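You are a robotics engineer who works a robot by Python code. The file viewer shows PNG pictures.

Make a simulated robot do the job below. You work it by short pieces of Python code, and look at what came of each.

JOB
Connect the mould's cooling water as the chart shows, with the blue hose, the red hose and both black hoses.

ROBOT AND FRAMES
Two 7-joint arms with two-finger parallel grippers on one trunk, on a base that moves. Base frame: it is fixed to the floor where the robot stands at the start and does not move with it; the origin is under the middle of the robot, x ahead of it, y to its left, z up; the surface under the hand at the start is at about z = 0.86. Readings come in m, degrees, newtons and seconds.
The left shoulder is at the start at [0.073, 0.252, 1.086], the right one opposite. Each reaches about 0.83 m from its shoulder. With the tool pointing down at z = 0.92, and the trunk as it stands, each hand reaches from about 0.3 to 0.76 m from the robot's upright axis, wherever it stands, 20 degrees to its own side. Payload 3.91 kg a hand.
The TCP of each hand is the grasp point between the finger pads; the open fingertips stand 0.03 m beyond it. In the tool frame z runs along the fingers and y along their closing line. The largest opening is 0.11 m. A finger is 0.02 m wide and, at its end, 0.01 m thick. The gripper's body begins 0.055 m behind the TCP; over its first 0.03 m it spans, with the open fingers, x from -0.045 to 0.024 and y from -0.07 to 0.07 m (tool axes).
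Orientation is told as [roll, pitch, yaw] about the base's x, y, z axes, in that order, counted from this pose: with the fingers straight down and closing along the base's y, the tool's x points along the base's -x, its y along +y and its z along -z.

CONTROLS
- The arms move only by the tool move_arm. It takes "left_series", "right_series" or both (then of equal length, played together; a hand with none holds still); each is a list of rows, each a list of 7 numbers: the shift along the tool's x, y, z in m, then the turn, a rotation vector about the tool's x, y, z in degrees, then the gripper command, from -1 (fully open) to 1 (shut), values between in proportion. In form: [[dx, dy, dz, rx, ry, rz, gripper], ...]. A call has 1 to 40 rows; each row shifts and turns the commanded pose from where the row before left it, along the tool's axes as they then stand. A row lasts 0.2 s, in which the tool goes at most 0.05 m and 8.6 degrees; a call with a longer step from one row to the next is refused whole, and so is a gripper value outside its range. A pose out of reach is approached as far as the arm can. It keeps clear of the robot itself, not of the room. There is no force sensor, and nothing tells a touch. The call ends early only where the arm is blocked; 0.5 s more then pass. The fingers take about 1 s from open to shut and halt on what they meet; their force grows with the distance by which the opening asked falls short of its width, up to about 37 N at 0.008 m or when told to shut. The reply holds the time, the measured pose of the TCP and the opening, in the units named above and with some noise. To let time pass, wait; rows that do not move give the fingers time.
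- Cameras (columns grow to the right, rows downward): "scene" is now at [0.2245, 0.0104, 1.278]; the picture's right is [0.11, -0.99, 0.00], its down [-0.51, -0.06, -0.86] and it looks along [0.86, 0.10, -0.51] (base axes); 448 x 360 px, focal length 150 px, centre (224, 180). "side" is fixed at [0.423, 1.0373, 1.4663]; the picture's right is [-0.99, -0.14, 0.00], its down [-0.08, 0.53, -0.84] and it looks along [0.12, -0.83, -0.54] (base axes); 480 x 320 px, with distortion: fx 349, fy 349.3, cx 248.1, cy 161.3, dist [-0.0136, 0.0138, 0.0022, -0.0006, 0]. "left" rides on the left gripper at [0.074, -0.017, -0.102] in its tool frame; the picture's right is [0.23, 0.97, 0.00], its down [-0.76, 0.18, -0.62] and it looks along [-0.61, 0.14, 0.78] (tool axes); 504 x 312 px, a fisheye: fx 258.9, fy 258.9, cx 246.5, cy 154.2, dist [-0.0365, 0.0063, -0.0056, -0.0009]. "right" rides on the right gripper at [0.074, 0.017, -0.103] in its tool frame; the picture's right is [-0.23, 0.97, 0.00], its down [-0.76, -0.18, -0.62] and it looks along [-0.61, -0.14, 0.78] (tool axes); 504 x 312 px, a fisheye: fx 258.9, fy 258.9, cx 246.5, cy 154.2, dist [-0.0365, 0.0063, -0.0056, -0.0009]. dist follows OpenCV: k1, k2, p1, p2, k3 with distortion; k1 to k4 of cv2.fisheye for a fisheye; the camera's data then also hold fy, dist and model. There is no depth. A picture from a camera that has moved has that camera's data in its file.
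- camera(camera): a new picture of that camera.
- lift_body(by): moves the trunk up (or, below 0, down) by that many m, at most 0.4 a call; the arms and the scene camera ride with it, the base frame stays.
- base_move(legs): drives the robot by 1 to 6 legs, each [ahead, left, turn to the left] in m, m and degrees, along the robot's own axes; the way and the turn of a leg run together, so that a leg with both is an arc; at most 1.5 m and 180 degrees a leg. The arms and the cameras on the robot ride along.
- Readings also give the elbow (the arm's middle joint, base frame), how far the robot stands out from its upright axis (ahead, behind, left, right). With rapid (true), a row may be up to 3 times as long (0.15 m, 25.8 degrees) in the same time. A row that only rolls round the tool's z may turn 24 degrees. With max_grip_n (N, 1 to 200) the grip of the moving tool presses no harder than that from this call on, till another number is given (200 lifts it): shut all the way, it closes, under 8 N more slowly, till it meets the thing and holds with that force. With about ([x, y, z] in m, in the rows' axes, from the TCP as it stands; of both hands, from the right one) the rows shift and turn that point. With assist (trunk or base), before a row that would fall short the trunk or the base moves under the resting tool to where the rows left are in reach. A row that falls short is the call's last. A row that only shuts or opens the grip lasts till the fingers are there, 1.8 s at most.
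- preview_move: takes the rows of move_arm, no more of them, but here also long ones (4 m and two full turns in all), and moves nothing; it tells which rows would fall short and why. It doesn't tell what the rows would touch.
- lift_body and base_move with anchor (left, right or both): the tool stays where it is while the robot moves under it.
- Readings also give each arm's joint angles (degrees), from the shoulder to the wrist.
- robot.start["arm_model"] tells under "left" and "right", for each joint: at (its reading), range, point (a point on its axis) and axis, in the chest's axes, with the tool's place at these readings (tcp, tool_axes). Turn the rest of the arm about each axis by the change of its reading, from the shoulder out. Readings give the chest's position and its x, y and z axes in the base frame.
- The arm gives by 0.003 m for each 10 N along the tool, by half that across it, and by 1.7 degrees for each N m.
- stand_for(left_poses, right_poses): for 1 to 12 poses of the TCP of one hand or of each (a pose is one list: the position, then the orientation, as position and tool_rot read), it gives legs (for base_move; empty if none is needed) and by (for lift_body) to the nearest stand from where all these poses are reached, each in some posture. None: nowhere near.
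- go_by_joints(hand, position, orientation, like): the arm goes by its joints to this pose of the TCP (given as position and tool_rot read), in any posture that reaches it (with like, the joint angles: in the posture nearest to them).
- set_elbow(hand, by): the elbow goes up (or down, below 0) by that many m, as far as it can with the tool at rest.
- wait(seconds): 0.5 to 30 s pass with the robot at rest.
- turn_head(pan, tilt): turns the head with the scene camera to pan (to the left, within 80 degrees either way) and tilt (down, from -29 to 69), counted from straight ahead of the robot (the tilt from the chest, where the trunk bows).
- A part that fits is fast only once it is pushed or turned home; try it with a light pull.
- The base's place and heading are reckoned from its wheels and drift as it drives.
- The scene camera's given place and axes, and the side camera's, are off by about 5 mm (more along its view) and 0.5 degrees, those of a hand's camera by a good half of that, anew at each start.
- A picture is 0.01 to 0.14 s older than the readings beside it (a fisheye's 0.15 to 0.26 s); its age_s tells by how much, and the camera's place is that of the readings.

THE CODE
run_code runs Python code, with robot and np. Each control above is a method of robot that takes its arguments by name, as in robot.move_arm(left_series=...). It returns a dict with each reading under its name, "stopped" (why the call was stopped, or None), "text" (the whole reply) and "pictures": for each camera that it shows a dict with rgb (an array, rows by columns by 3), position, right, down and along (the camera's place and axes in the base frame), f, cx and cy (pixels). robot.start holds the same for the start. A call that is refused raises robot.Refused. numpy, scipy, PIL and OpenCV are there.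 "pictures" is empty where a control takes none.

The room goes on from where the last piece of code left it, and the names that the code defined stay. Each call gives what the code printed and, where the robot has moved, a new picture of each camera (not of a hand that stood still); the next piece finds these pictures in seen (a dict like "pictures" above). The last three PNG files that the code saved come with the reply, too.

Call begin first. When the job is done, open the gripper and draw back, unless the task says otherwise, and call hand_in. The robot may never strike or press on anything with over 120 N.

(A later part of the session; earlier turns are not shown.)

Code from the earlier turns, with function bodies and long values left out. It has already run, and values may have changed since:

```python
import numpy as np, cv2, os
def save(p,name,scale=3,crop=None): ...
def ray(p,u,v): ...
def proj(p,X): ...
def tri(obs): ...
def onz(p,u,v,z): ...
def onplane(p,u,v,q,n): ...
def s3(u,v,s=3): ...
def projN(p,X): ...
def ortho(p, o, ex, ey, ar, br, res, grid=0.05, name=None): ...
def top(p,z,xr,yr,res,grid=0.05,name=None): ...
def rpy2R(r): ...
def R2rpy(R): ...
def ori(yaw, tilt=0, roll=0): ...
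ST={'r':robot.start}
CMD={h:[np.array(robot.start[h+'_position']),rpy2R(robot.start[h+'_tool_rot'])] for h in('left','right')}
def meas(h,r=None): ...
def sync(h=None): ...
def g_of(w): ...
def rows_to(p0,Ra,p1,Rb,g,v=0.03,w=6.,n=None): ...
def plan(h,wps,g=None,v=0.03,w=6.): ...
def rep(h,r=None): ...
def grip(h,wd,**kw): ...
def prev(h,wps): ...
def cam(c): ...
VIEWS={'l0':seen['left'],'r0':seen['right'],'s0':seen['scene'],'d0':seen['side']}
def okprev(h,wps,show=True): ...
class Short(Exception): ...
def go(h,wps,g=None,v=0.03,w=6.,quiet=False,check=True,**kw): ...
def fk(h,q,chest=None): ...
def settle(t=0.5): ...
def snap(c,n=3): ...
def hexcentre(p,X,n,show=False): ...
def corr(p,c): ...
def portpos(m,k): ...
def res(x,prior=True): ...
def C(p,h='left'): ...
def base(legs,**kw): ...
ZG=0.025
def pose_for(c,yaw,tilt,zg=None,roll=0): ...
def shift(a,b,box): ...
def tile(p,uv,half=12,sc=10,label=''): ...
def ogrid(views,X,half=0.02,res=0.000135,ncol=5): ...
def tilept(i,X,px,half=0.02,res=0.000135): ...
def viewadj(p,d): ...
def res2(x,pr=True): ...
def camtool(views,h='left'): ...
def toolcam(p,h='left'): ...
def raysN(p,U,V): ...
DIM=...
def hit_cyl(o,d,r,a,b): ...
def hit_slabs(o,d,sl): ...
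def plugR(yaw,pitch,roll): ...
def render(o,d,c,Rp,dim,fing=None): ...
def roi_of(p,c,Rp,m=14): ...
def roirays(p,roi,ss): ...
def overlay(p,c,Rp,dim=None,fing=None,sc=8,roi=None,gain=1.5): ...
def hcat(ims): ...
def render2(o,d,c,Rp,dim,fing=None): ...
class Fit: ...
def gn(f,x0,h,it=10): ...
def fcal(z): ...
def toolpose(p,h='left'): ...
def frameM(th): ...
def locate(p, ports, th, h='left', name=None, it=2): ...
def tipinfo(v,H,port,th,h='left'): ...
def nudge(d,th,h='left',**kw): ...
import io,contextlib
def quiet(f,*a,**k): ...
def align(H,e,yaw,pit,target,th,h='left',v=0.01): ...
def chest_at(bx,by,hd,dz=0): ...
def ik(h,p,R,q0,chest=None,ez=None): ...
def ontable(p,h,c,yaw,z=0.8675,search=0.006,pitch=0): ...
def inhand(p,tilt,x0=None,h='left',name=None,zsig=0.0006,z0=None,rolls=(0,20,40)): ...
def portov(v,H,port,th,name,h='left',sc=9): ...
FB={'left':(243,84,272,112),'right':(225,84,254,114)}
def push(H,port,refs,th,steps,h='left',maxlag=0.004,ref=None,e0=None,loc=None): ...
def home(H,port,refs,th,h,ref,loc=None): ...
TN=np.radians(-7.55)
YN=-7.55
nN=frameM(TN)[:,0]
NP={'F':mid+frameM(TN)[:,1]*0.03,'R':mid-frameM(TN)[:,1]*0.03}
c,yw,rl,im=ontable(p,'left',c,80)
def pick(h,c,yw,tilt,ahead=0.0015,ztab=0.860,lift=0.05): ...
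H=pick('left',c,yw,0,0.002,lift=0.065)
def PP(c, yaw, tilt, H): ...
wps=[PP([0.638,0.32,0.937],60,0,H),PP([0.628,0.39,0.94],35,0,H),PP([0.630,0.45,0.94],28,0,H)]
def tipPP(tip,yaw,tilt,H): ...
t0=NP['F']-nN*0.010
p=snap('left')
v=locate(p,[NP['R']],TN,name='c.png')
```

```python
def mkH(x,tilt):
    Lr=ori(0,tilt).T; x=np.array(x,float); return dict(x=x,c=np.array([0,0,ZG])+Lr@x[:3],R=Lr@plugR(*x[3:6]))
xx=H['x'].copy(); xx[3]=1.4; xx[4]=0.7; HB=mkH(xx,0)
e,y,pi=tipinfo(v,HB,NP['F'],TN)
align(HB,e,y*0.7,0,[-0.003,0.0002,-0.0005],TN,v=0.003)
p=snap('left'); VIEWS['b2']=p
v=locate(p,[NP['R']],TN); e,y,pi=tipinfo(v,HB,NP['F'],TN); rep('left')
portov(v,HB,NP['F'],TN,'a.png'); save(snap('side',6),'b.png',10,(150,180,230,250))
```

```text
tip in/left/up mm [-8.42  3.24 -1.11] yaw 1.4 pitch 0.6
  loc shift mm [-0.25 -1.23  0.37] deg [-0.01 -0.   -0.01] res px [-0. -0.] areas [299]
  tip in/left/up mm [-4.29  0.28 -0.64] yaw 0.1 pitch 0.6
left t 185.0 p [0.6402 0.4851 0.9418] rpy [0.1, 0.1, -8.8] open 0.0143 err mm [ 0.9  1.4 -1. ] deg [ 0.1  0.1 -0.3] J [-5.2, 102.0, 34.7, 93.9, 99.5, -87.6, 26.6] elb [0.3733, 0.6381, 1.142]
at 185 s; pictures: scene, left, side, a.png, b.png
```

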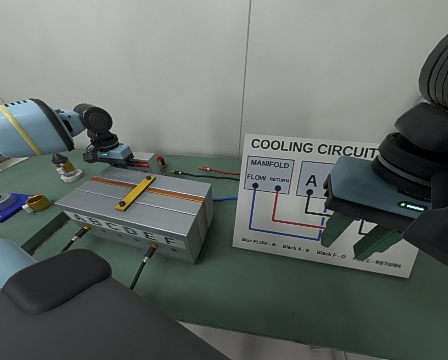

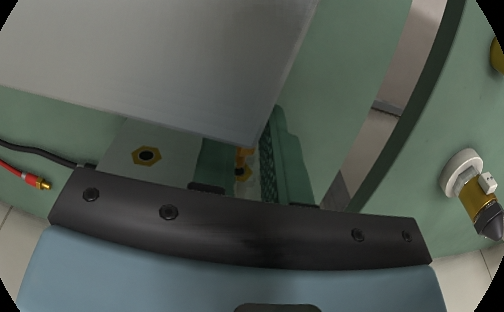

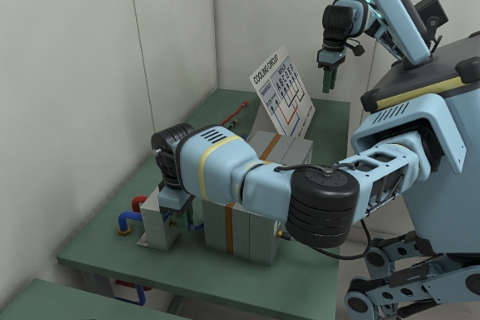

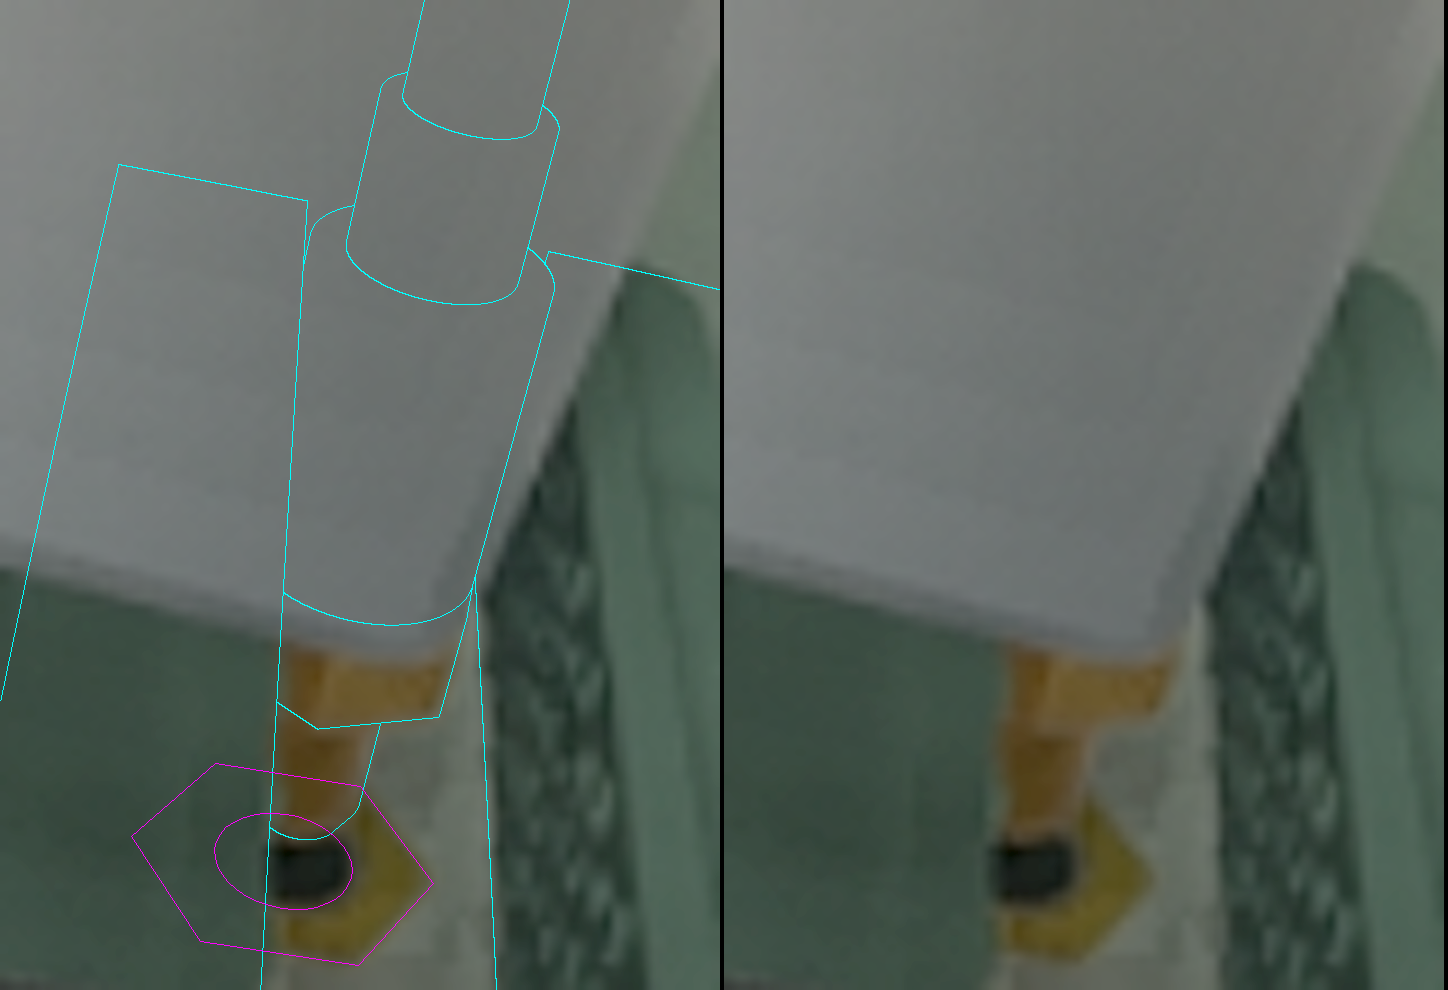

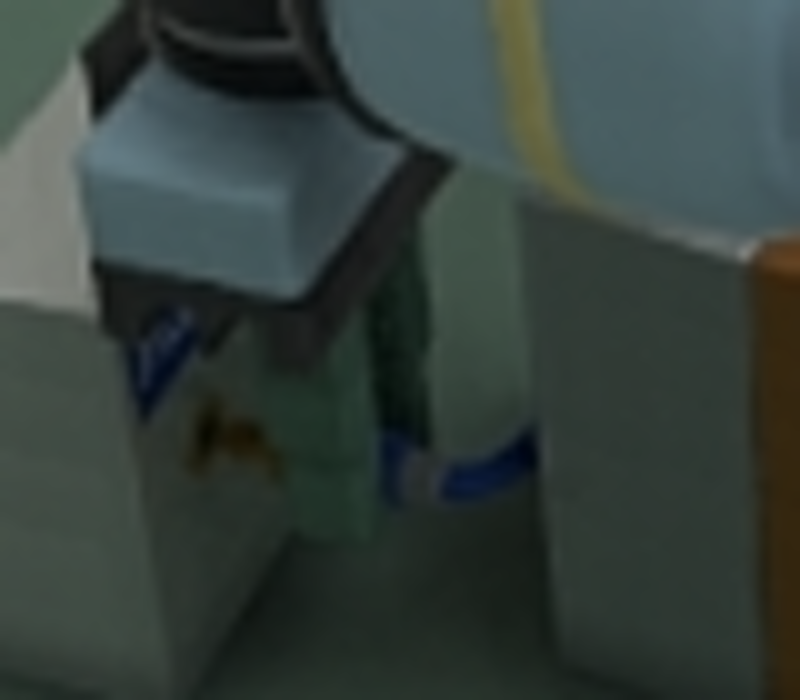

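```python
def push(H,port,refs,th,steps,h='left',maxlag=0.004,ref=None,e0=None,loc=None,slip=True):
    loc=loc or locate
    p=snap(h,2); v=quiet(loc,p,refs,th,h); e,y,pi=quiet(tipinfo,v,H,port,th,h)
    ref=ref or p; want=e[0] if e0 is None else e0
    print('start',np.round(e*1000,2),round(y,1),round(pi,1)); ok=True
    for d in steps:
        nudge([d,0,0],th,h,quiet=True,v=0.002); want+=d
        p=snap(h,2); v=quiet(loc,p,refs,th,h); e,y,pi=quiet(tipinfo,v,H,port,th,h)
        sh=shift(ref,p,FB[h])[0] if slip else np.zeros(2); er=frameM(th).T@(meas(h)[0]-CMD[h][0])
        print('want %.1f'%(want*1000),'seen',np.round(e*1000,2),'yaw %.1f pit %.1f'%(y,pi),'slip px',np.round(sh,2),'read err',np.round(er*1000,1),'open',ST['r'][h+'_opening'])
        if abs(want-e[0])>maxlag or np.abs(sh).max()>3: ok=False; break
    return p,v,want,e,ok
xx[3]=0.9; HB=mkH(xx,0)
p,v,want,e,ok=push(HB,NP['F'],[NP['R']],TN,[0.002]*6,'left',0.0028,slip=False)
portov(v,HB,NP['F'],TN,'a.png')
```

```text
start [-4.26 -0.07 -0.53] -0.4 0.6
want -2.3 seen [-2.57  0.24 -0.01] yaw -0.4 pit 0.6 slip px [0. 0.] read err [ 0.6  1.4 -1.3] open 0.0143
want -0.3 seen [-0.06  0.06 -0.96] yaw -0.4 pit 0.6 slip px [0. 0.] read err [0.2 0.2 0.1] open 0.0143
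want 1.7 seen [ 1.76  0.24 -1.06] yaw -0.4 pit 0.5 slip px [0. 0.] read err [ 0.1  2.  -1.2] open 0.0143
want 3.7 seen [ 3.69  0.22 -1.44] yaw -0.2 pit 0.5 slip px [0. 0.] read err [-0.2  0.7 -0.6] open 0.0143
want 5.7 seen [ 4.38  0.6  -0.54] yaw -0.4 pit 0.3 slip px [0. 0.] read err [-1.1  0.7  0.2] open 0.0143
want 7.7 seen [ 5.41  0.47 -0.9 ] yaw -0.4 pit 0.4 slip px [0. 0.] read err [-1.6  1.6  0.7] open 0.0143
at 193 s; pictures: scene, left, side, a.png
```

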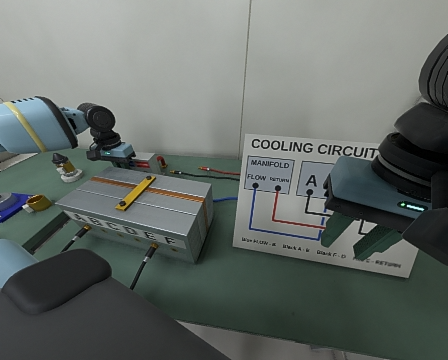

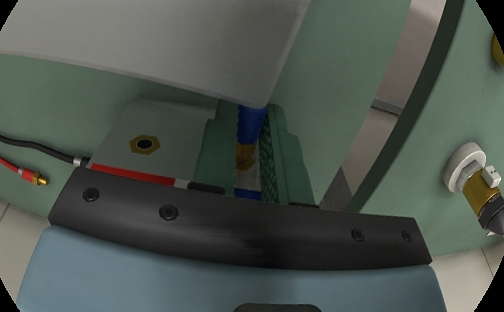

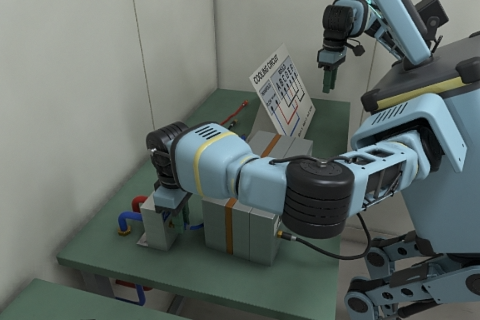

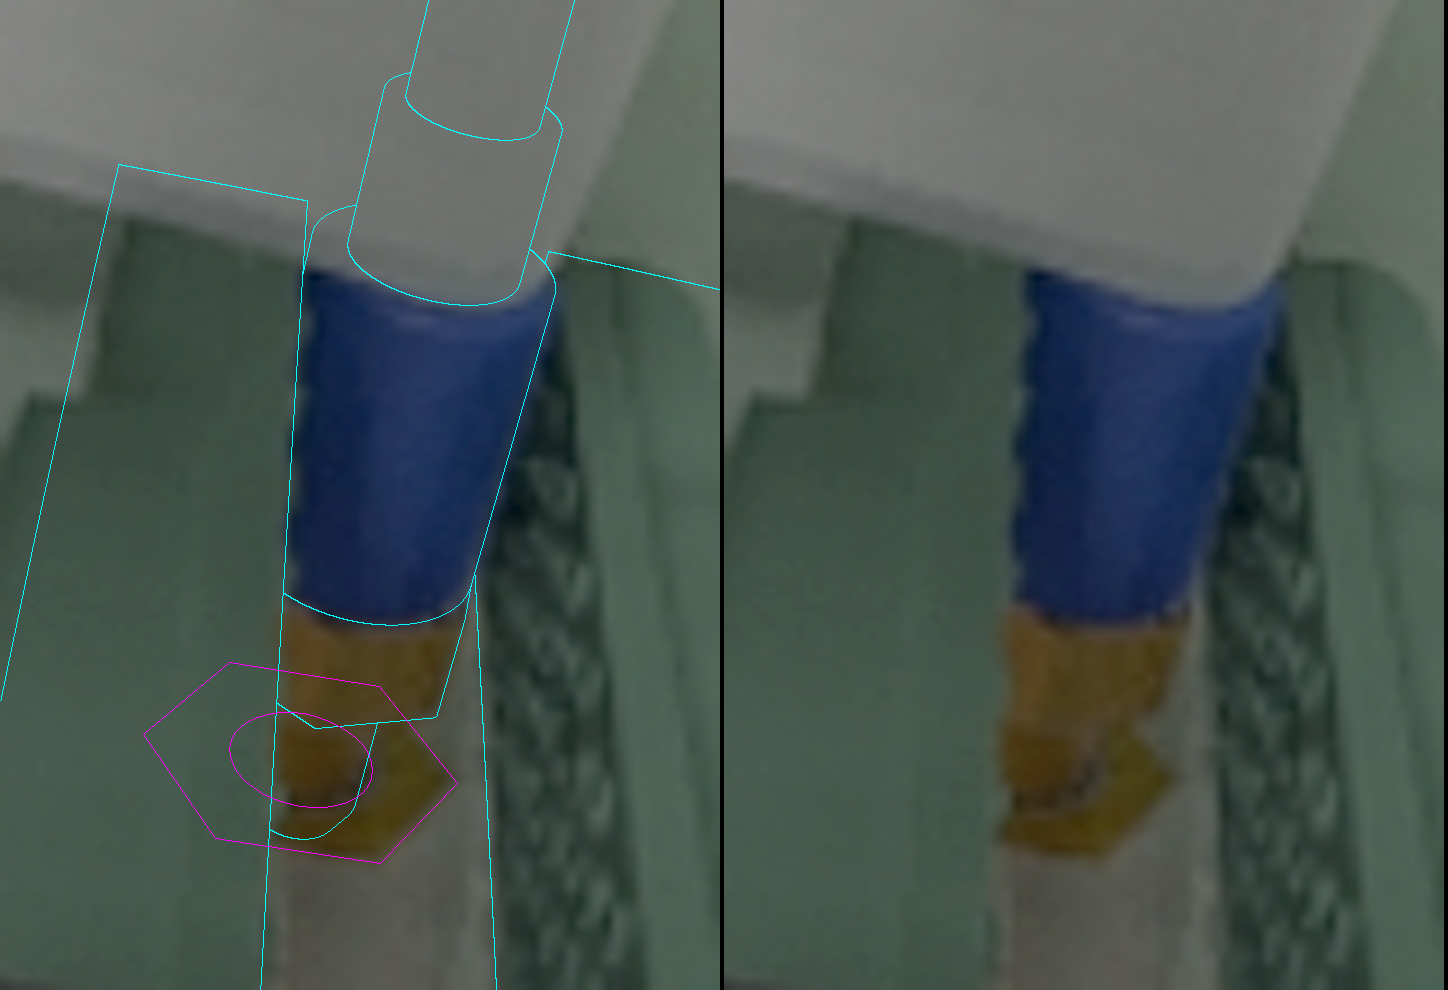

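```python
def seat(H,port,refs,th,h,want,ref=None,slip=True,loc=None,maxwant=0.0235,maxlag=0.0105):
    last=None
    while want<maxwant:
        d=0.002 if want<0.015 else 0.0012
        import io
        buf=io.StringIO()
        with contextlib.redirect_stdout(buf): p,v,want,e,ok=push(H,port,refs,th,[d],h,maxlag,ref,want,loc,slip)
        print(buf.getvalue().split('\n')[1])
        if not ok: print('limit'); break
        if last is not None and last>0.0132 and e[0]-last<0.0004: print('at stop'); break
        last=e[0]
    return p,v,want,e
p,v,want,e=seat(HB,NP['F'],[NP['R']],TN,'left',want,slip=False)
portov(v,HB,NP['F'],TN,'a.png')
```

```text
want 9.7 seen [ 7.94  0.19 -1.72] yaw -0.4 pit 0.3 slip px [0. 0.] read err [-3.   1.5  0.4] open 0.0143
want 11.7 seen [ 8.62  0.49 -0.91] yaw -0.4 pit 0.4 slip px [0. 0.] read err [-3.3  0.9 -0.8] open 0.0143
want 13.7 seen [ 9.56  0.54 -0.86] yaw -0.3 pit 0.1 slip px [0. 0.] read err [-3.8  1.8 -1.1] open 0.0143
want 15.7 seen [ 9.95  0.71 -0.38] yaw -0.4 pit -0.2 slip px [0. 0.] read err [-5.2  1.2  0.1] open 0.0143
want 16.9 seen [10.97  0.5  -1.05] yaw -0.2 pit -0.3 slip px [0. 0.] read err [-6.   1.6 -0.5] open 0.0143
want 18.1 seen [14.07  0.47 -0.89] yaw -0.3 pit 0.1 slip px [0. 0.] read err [-4.   2.1 -1.5] open 0.0143
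want 19.3 seen [14.42  0.51 -0.82] yaw -0.4 pit -0.0 slip px [0. 0.] read err [-4.4  2.   0.8] open 0.0143
at stop
at 203 s; pictures: scene, left, side, a.png
```

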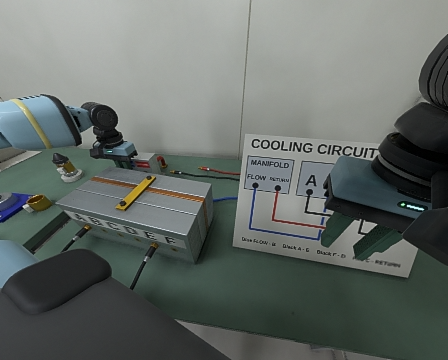

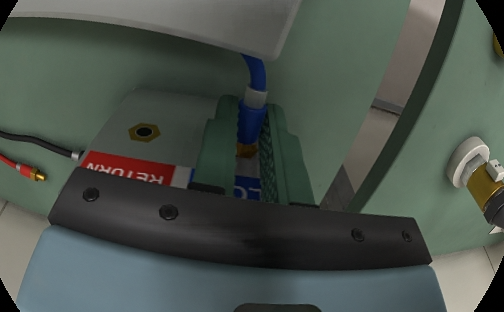

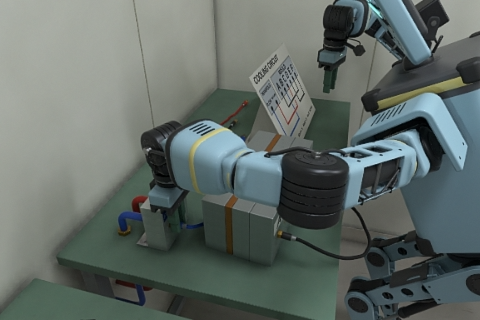

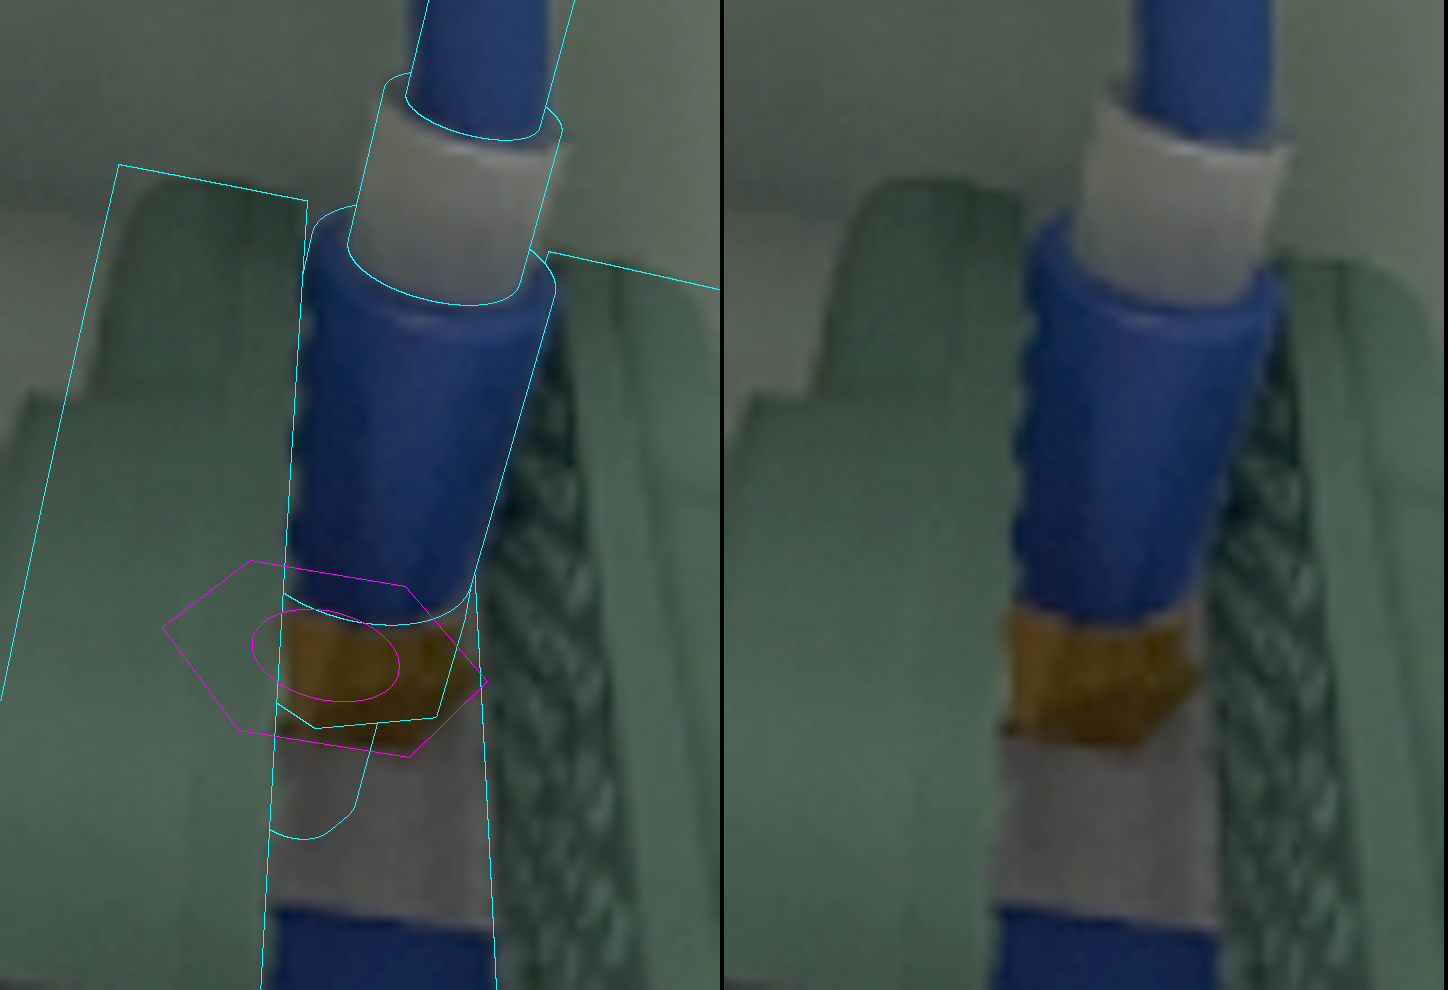

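```python
def pulltest(H,port,refs,th,h,want,e,loc=None):
    home_=e[0]
    p,v,want,e,ok=push(H,port,refs,th,[0.0012,home_-want-0.0012,-0.0015,-0.0012],h,0.012,None,want,loc)
    held=e[0]>home_-0.0008; print('HELD' if held else 'CAME OUT')
    if held: nudge([0.0025,0,0],th,h,quiet=True,v=0.002)
    return held
if pulltest(HB,NP['F'],[NP['R']],TN,'left',want,e):
    grip('left',0.032)
    nudge([-0.004,0,0.04],TN,v=0.015,quiet=True); nudge([0,0,0.09],TN,v=0.02,quiet=True)
    go('left',[([0.62,0.33,1.10],ori(-50,0)),([0.62,0.25,1.10],ori(-95,0))],g=-1.)
    p=snap('left'); VIEWS['tail']=p; save(p,'a.png',3)
    top(C(p),0.865,(0.45,0.9),(-0.3,0.5),0.0006,0.05,'b.png')
```

```text
start [14.41  0.51 -0.83] -0.4 -0.0
want 20.5 seen [14.67  0.59 -0.73] yaw -0.4 pit -0.3 slip px [ 0. -0.] read err [-5.2  2.   0.9] open 0.0143
want 14.4 seen [15.38  0.27 -1.38] yaw -0.3 pit 0.7 slip px [0.04 0.01] read err [0.6 1.9 0.4] open 0.0143
want 12.9 seen [14.93  0.49 -0.79] yaw -0.3 pit 0.8 slip px [ 0.03 -0.03] read err [2.  1.9 0.4] open 0.0143
want 11.7 seen [14.09  0.86  0.29] yaw -0.2 pit 1.1 slip px [0.02 0.  ] read err [3.1 1.8 0.3] open 0.0143
HELD
left t 209.1 p [0.6577 0.4824 0.9421] rpy [0.2, 0.0, -8.8] open 0.0325 err mm [ 0.1  1.1 -0.7] deg [ 0.2 -0.  -0.3] J [-8.3, 106.0, 34.7, 89.4, 102.2, -84.7, 24.5] elb [0.3854, 0.624, 1.1539]  
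left t 215.0 p [0.6195 0.2507 1.0985] rpy [0.0, 0.4, -95.1] open 0.1094 err mm [-0.5  0.7 -1.5] deg [ 0.4 -0.  -0.1] J [-14.4, 134.4, 57.7, 87.0, 119.3, -94.5, -36.6] elb [0.4383, 0.4938, 1.2509]
at 216 s; pictures: scene, left, side, a.png, b.png
```

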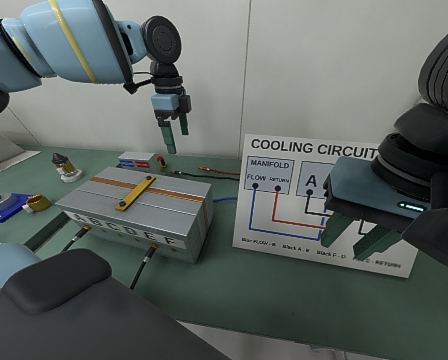

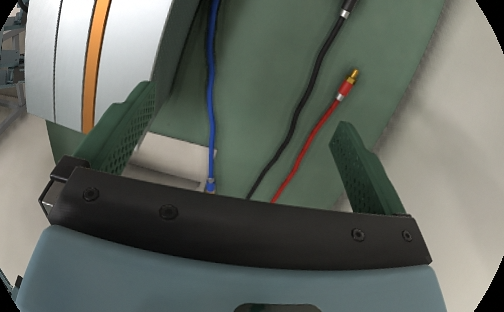

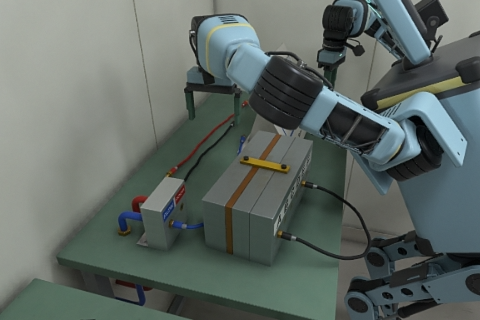

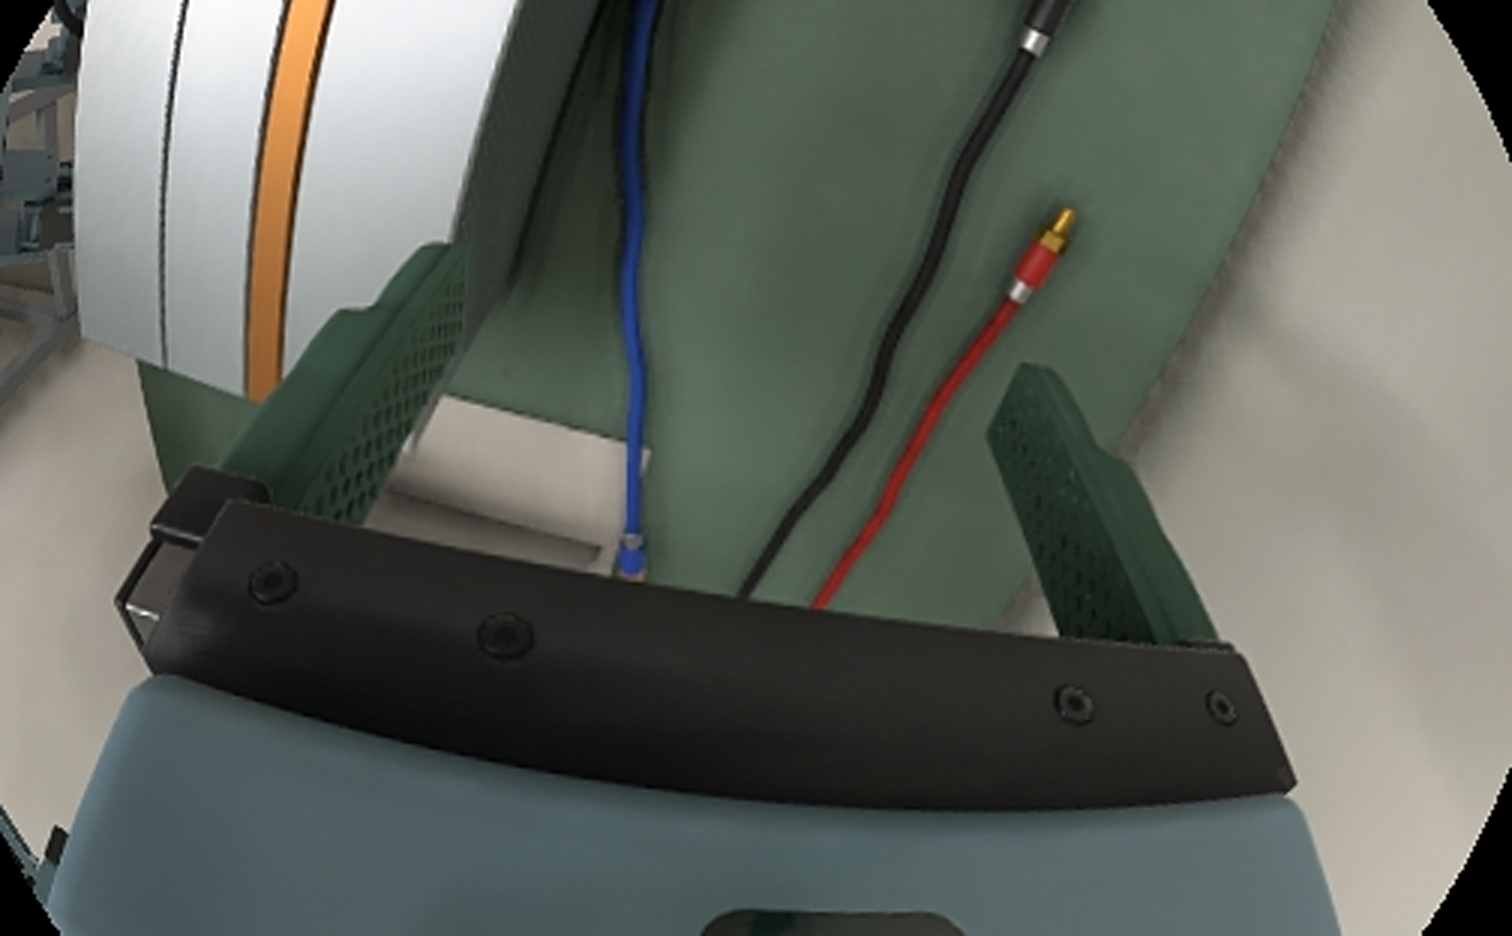

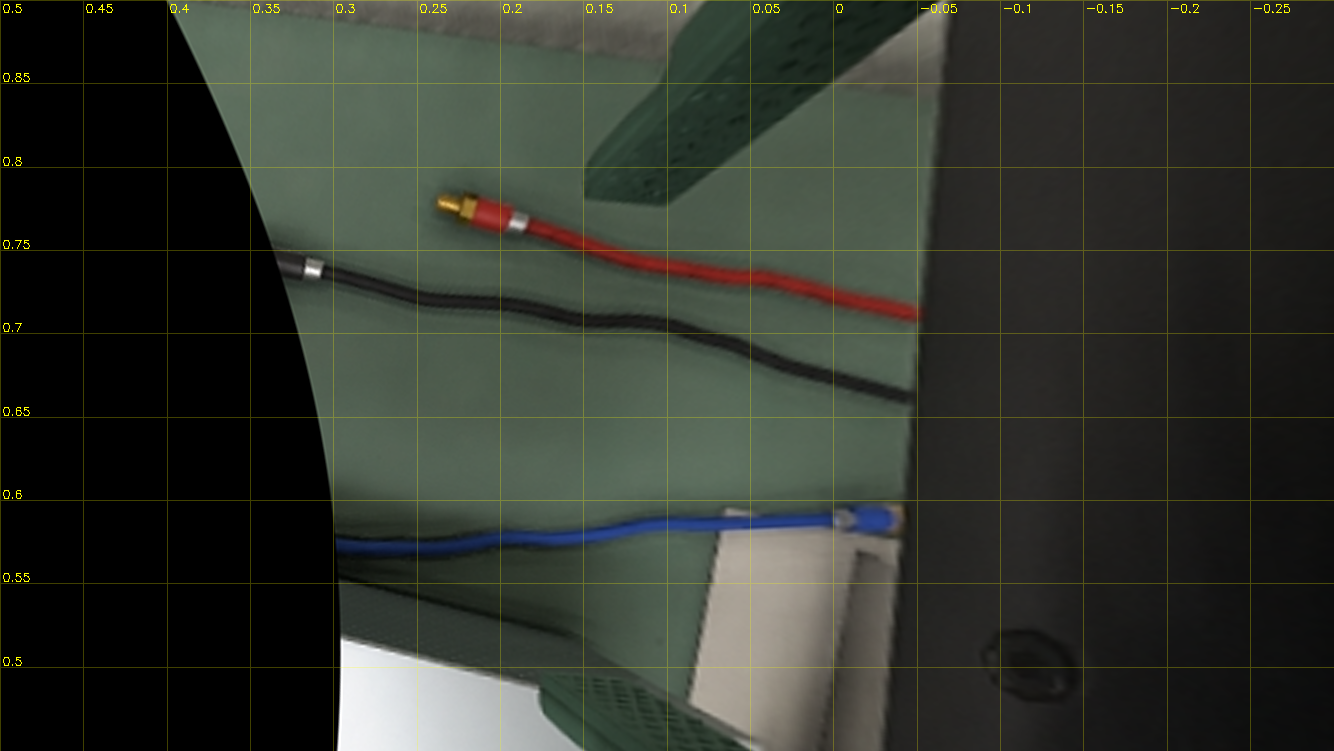

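```python
G=np.array([0.621,0.185,0.8655])
wps=[pose_for(G+[0,0.01,0.16],-103,0),pose_for(G+[0,0,0.07],-103,0)]
print(okprev('left',wps+[pose_for(G,-103,0),pose_for([0.62,0.30,1.02],-103,15),pose_for([0.56,0.43,1.11],-104,30),pose_for([0.53,0.45,1.01],-104,0)]))
go('left',wps,g=-1.,v=0.02)
p=snap('left'); save(p,'a.png',3)
top(C(p),0.864,(0.48,0.75),(0.0,0.3),0.0003,0.02,'b.png');
```

```text
True
left t 217.8 p [0.6204 0.1865 0.9584] rpy [-0.2, 0.4, -103.1] open 0.1094 err mm [-0.6  1.5 -2.1] deg [ 0.4  0.1 -0.1] J [-29.5, 139.6, 56.2, 91.5, 112.4, -77.3, -36.6] elb [0.4769, 0.4525, 1.2078]
at 218 s; pictures: scene, left, side, a.png, b.png
```

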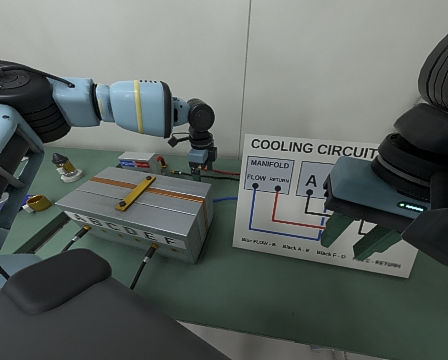

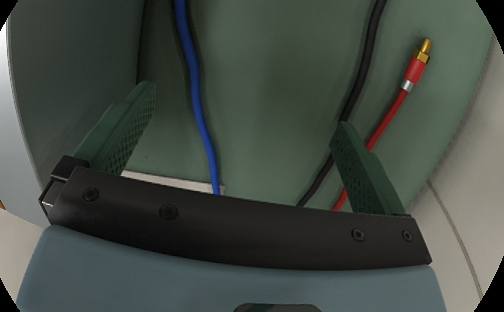

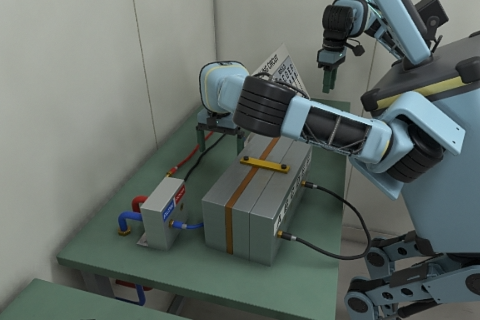

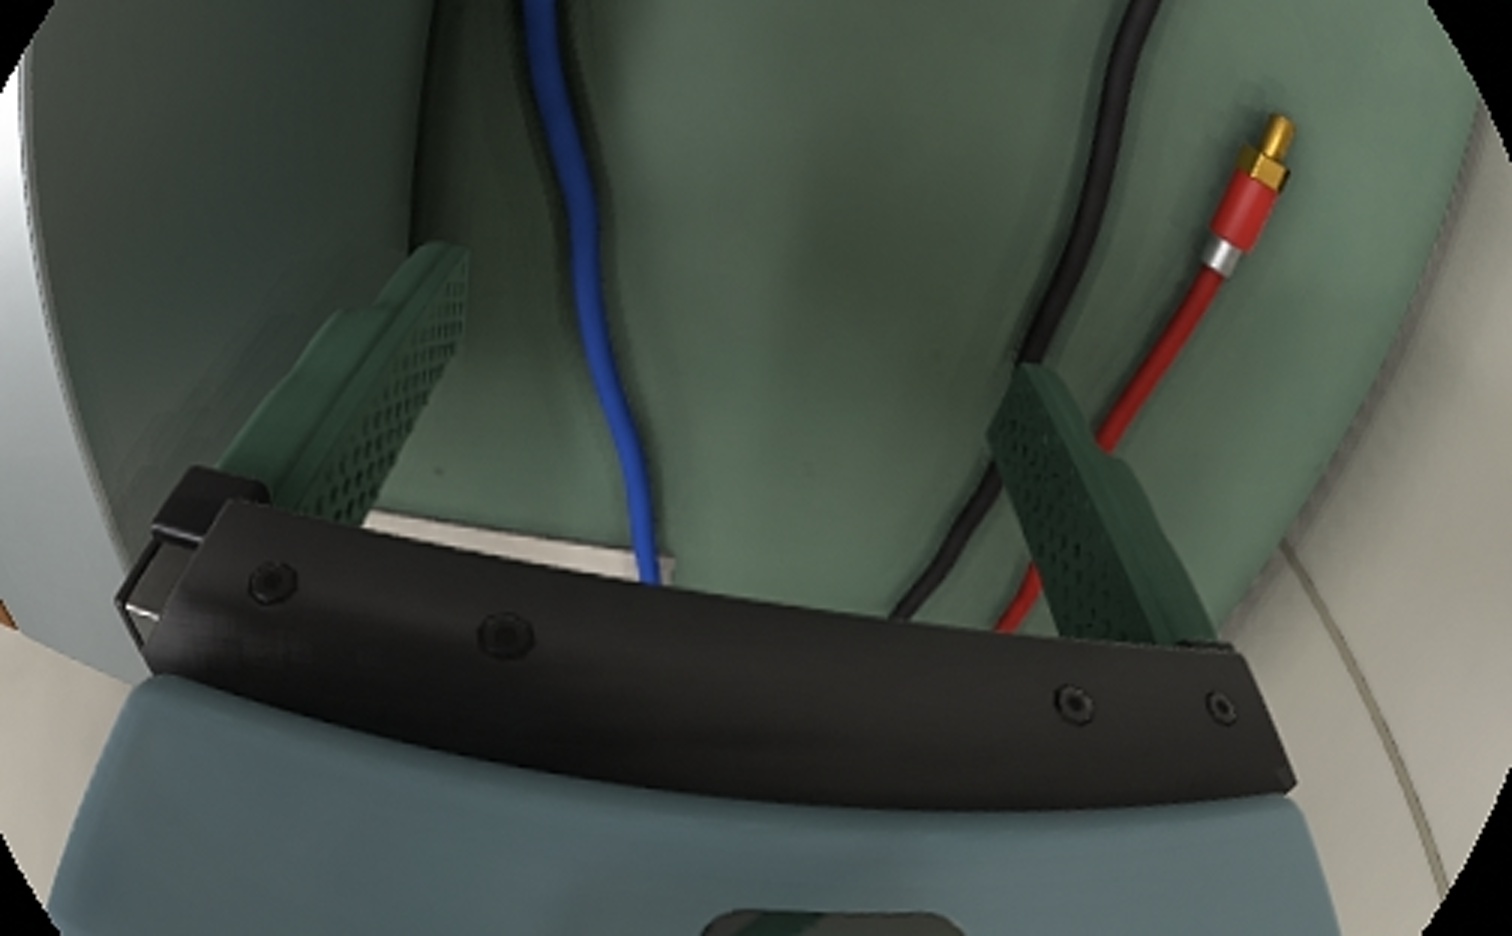

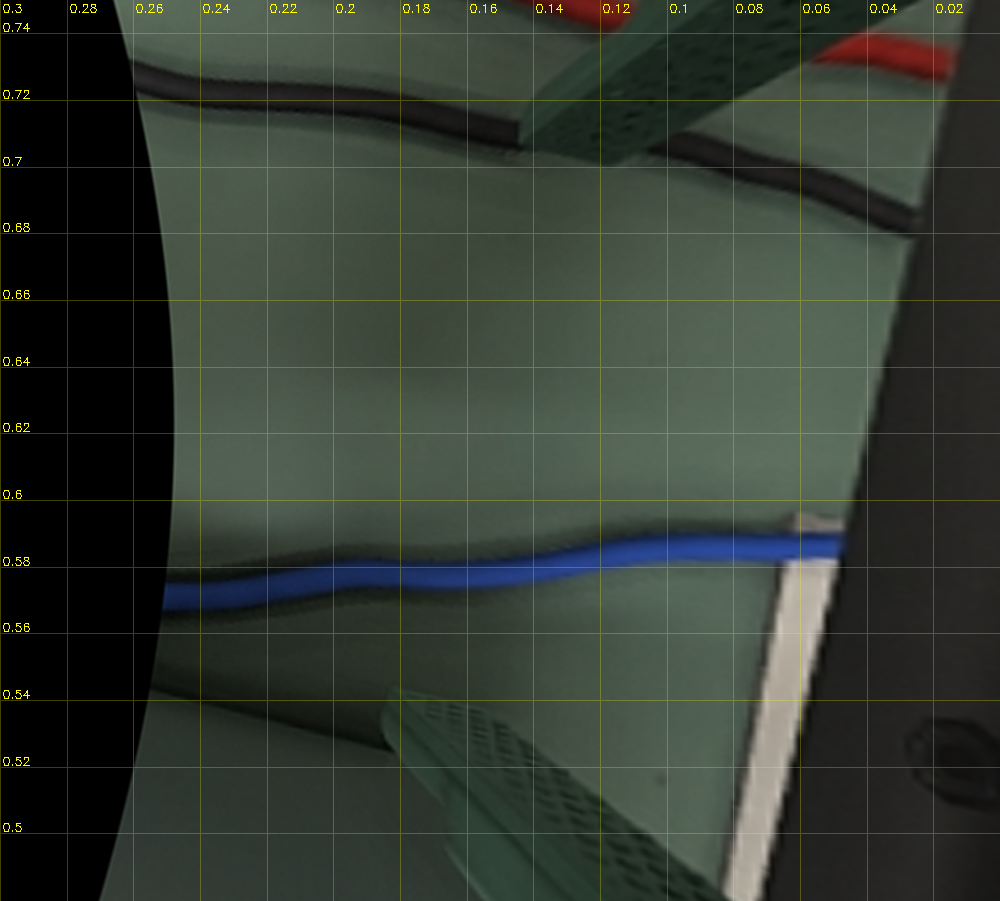

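```python
G=np.array([0.617,0.186,0.8668])
go('left',[pose_for(G+[0,0,0.012],-103,0)],v=0.012)
go('left',[pose_for(G,-103,0)],v=0.004,check=False)
p0=snap('left')
go('left',[(None,None)],g=g_of(0.07),check=False,quiet=True); go('left',[(None,None)],g=g_of(0.03),check=False,quiet=True)
grip('left',0,max_grip_n=15); p=snap('left')
save(np.vstack([p0['rgb'][:220],p['rgb'][:220]]),'a.png',2.5)
```

```text
left t 219.7 p [0.616  0.1859 0.9014] rpy [-0.2, 0.3, -103.1] open 0.1094 err mm [-1.  -0.1 -2.4] deg [ 0.3  0.1 -0.1] J [-34.1, 139.8, 53.7, 93.7, 108.8, -70.7, -34.2] elb [0.4846, 0.4478, 1.1823]  
left t 220.5 p [0.6177 0.1881 0.8904] rpy [-0.2, 0.3, -103.1] open 0.1094 err mm [ 0.7  2.1 -1.4] deg [ 0.3  0.1 -0.1] J [-35.1, 139.9, 53.2, 93.6, 108.1, -69.5, -34.2] elb [0.4826, 0.4469, 1.1812]  
left t 224.4 p [0.6176 0.1883 0.8908] rpy [-0.2, 0.3, -103.1] open 0.0062 err mm [ 0.6  2.3 -1. ] deg [ 0.3  0.1 -0.1] J [-35.1, 139.9, 53.2, 93.6, 108.1, -69.5, -34.2] elb [0.4841, 0.4472, 1.1814]
at 225 s; pictures: scene, left, side, a.png
```

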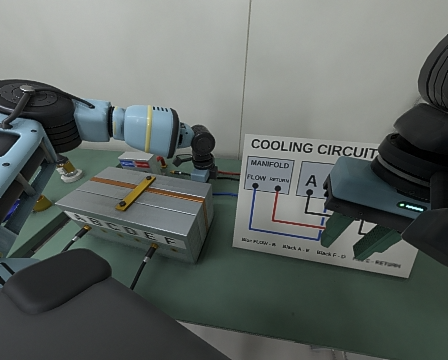

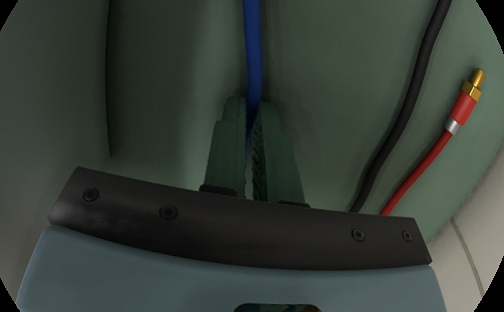

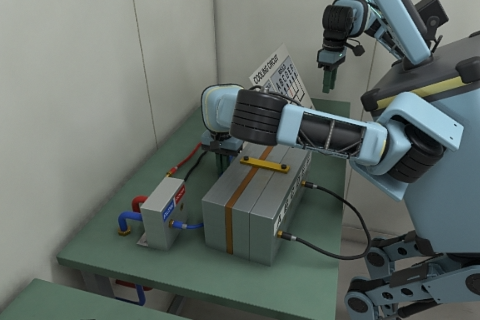

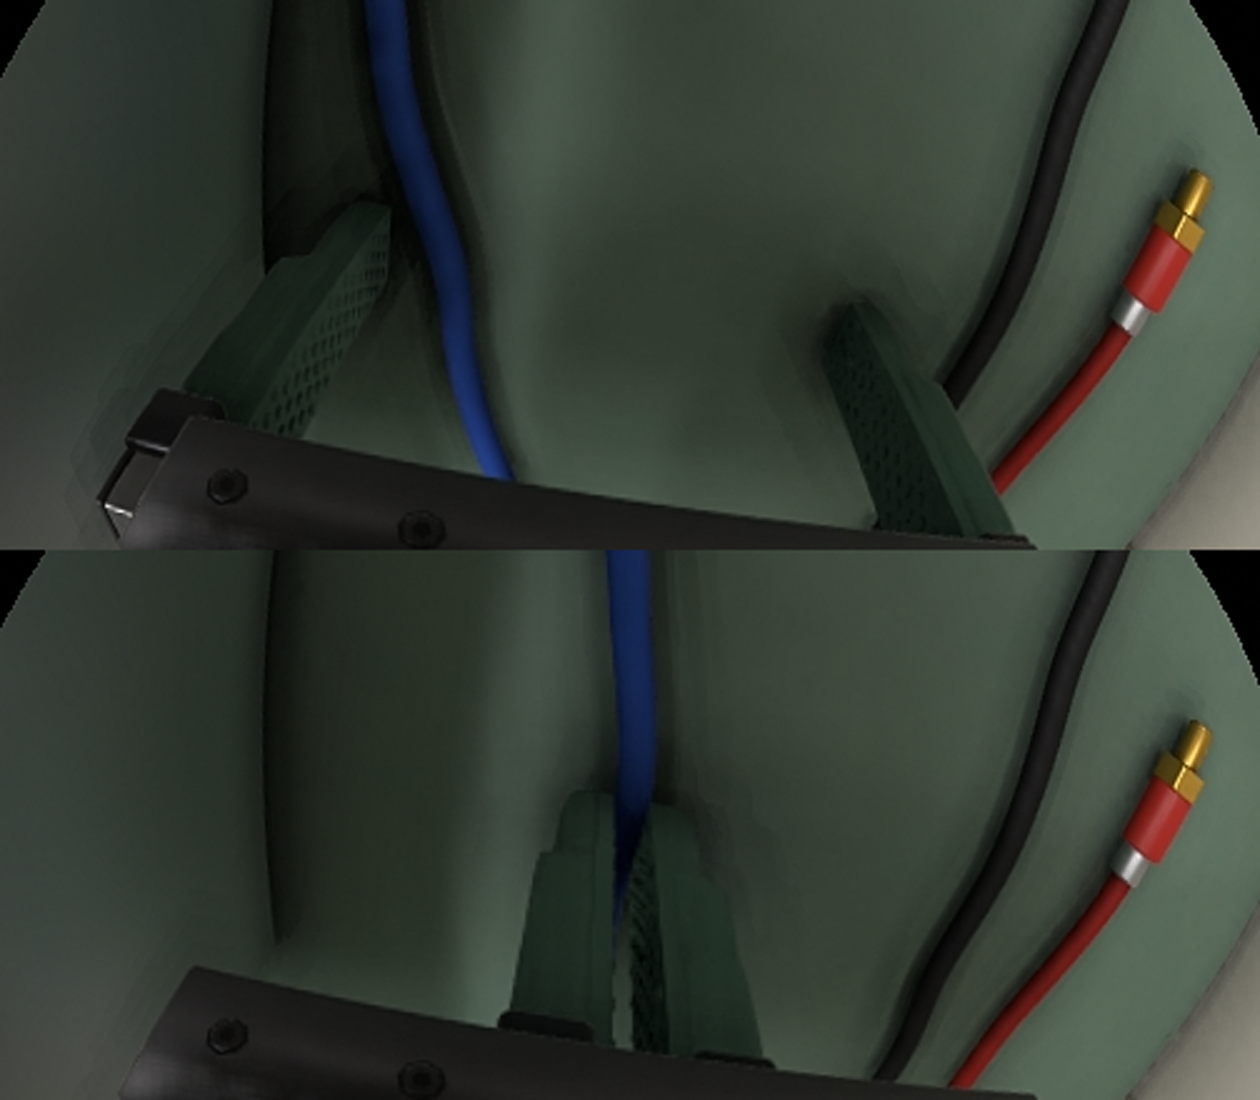

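```python
go('left',[pose_for([0.622,0.195,0.945],-103,0),pose_for([0.625,0.25,1.02],-100,10),pose_for([0.62,0.33,1.10],-100,20)],v=0.012,w=4)
save(snap('side'),'a.png',4,(80,20,400,300)); save(snap('scene'),'b.png',5,(60,60,300,260))
```

```text
left t 230.3 p [0.6198 0.3381 1.1229] rpy [0.1, -19.7, -100.2] open 0.0062 err mm [-1.7 -0.3 -0.6] deg [ 0.3 -0.1 -0.2] J [-10.8, 115.7, 61.8, 86.5, 124.9, -95.5, -52.2] elb [0.4024, 0.5828, 1.201]
at 233 s; pictures: scene, left, side, a.png, b.png
```

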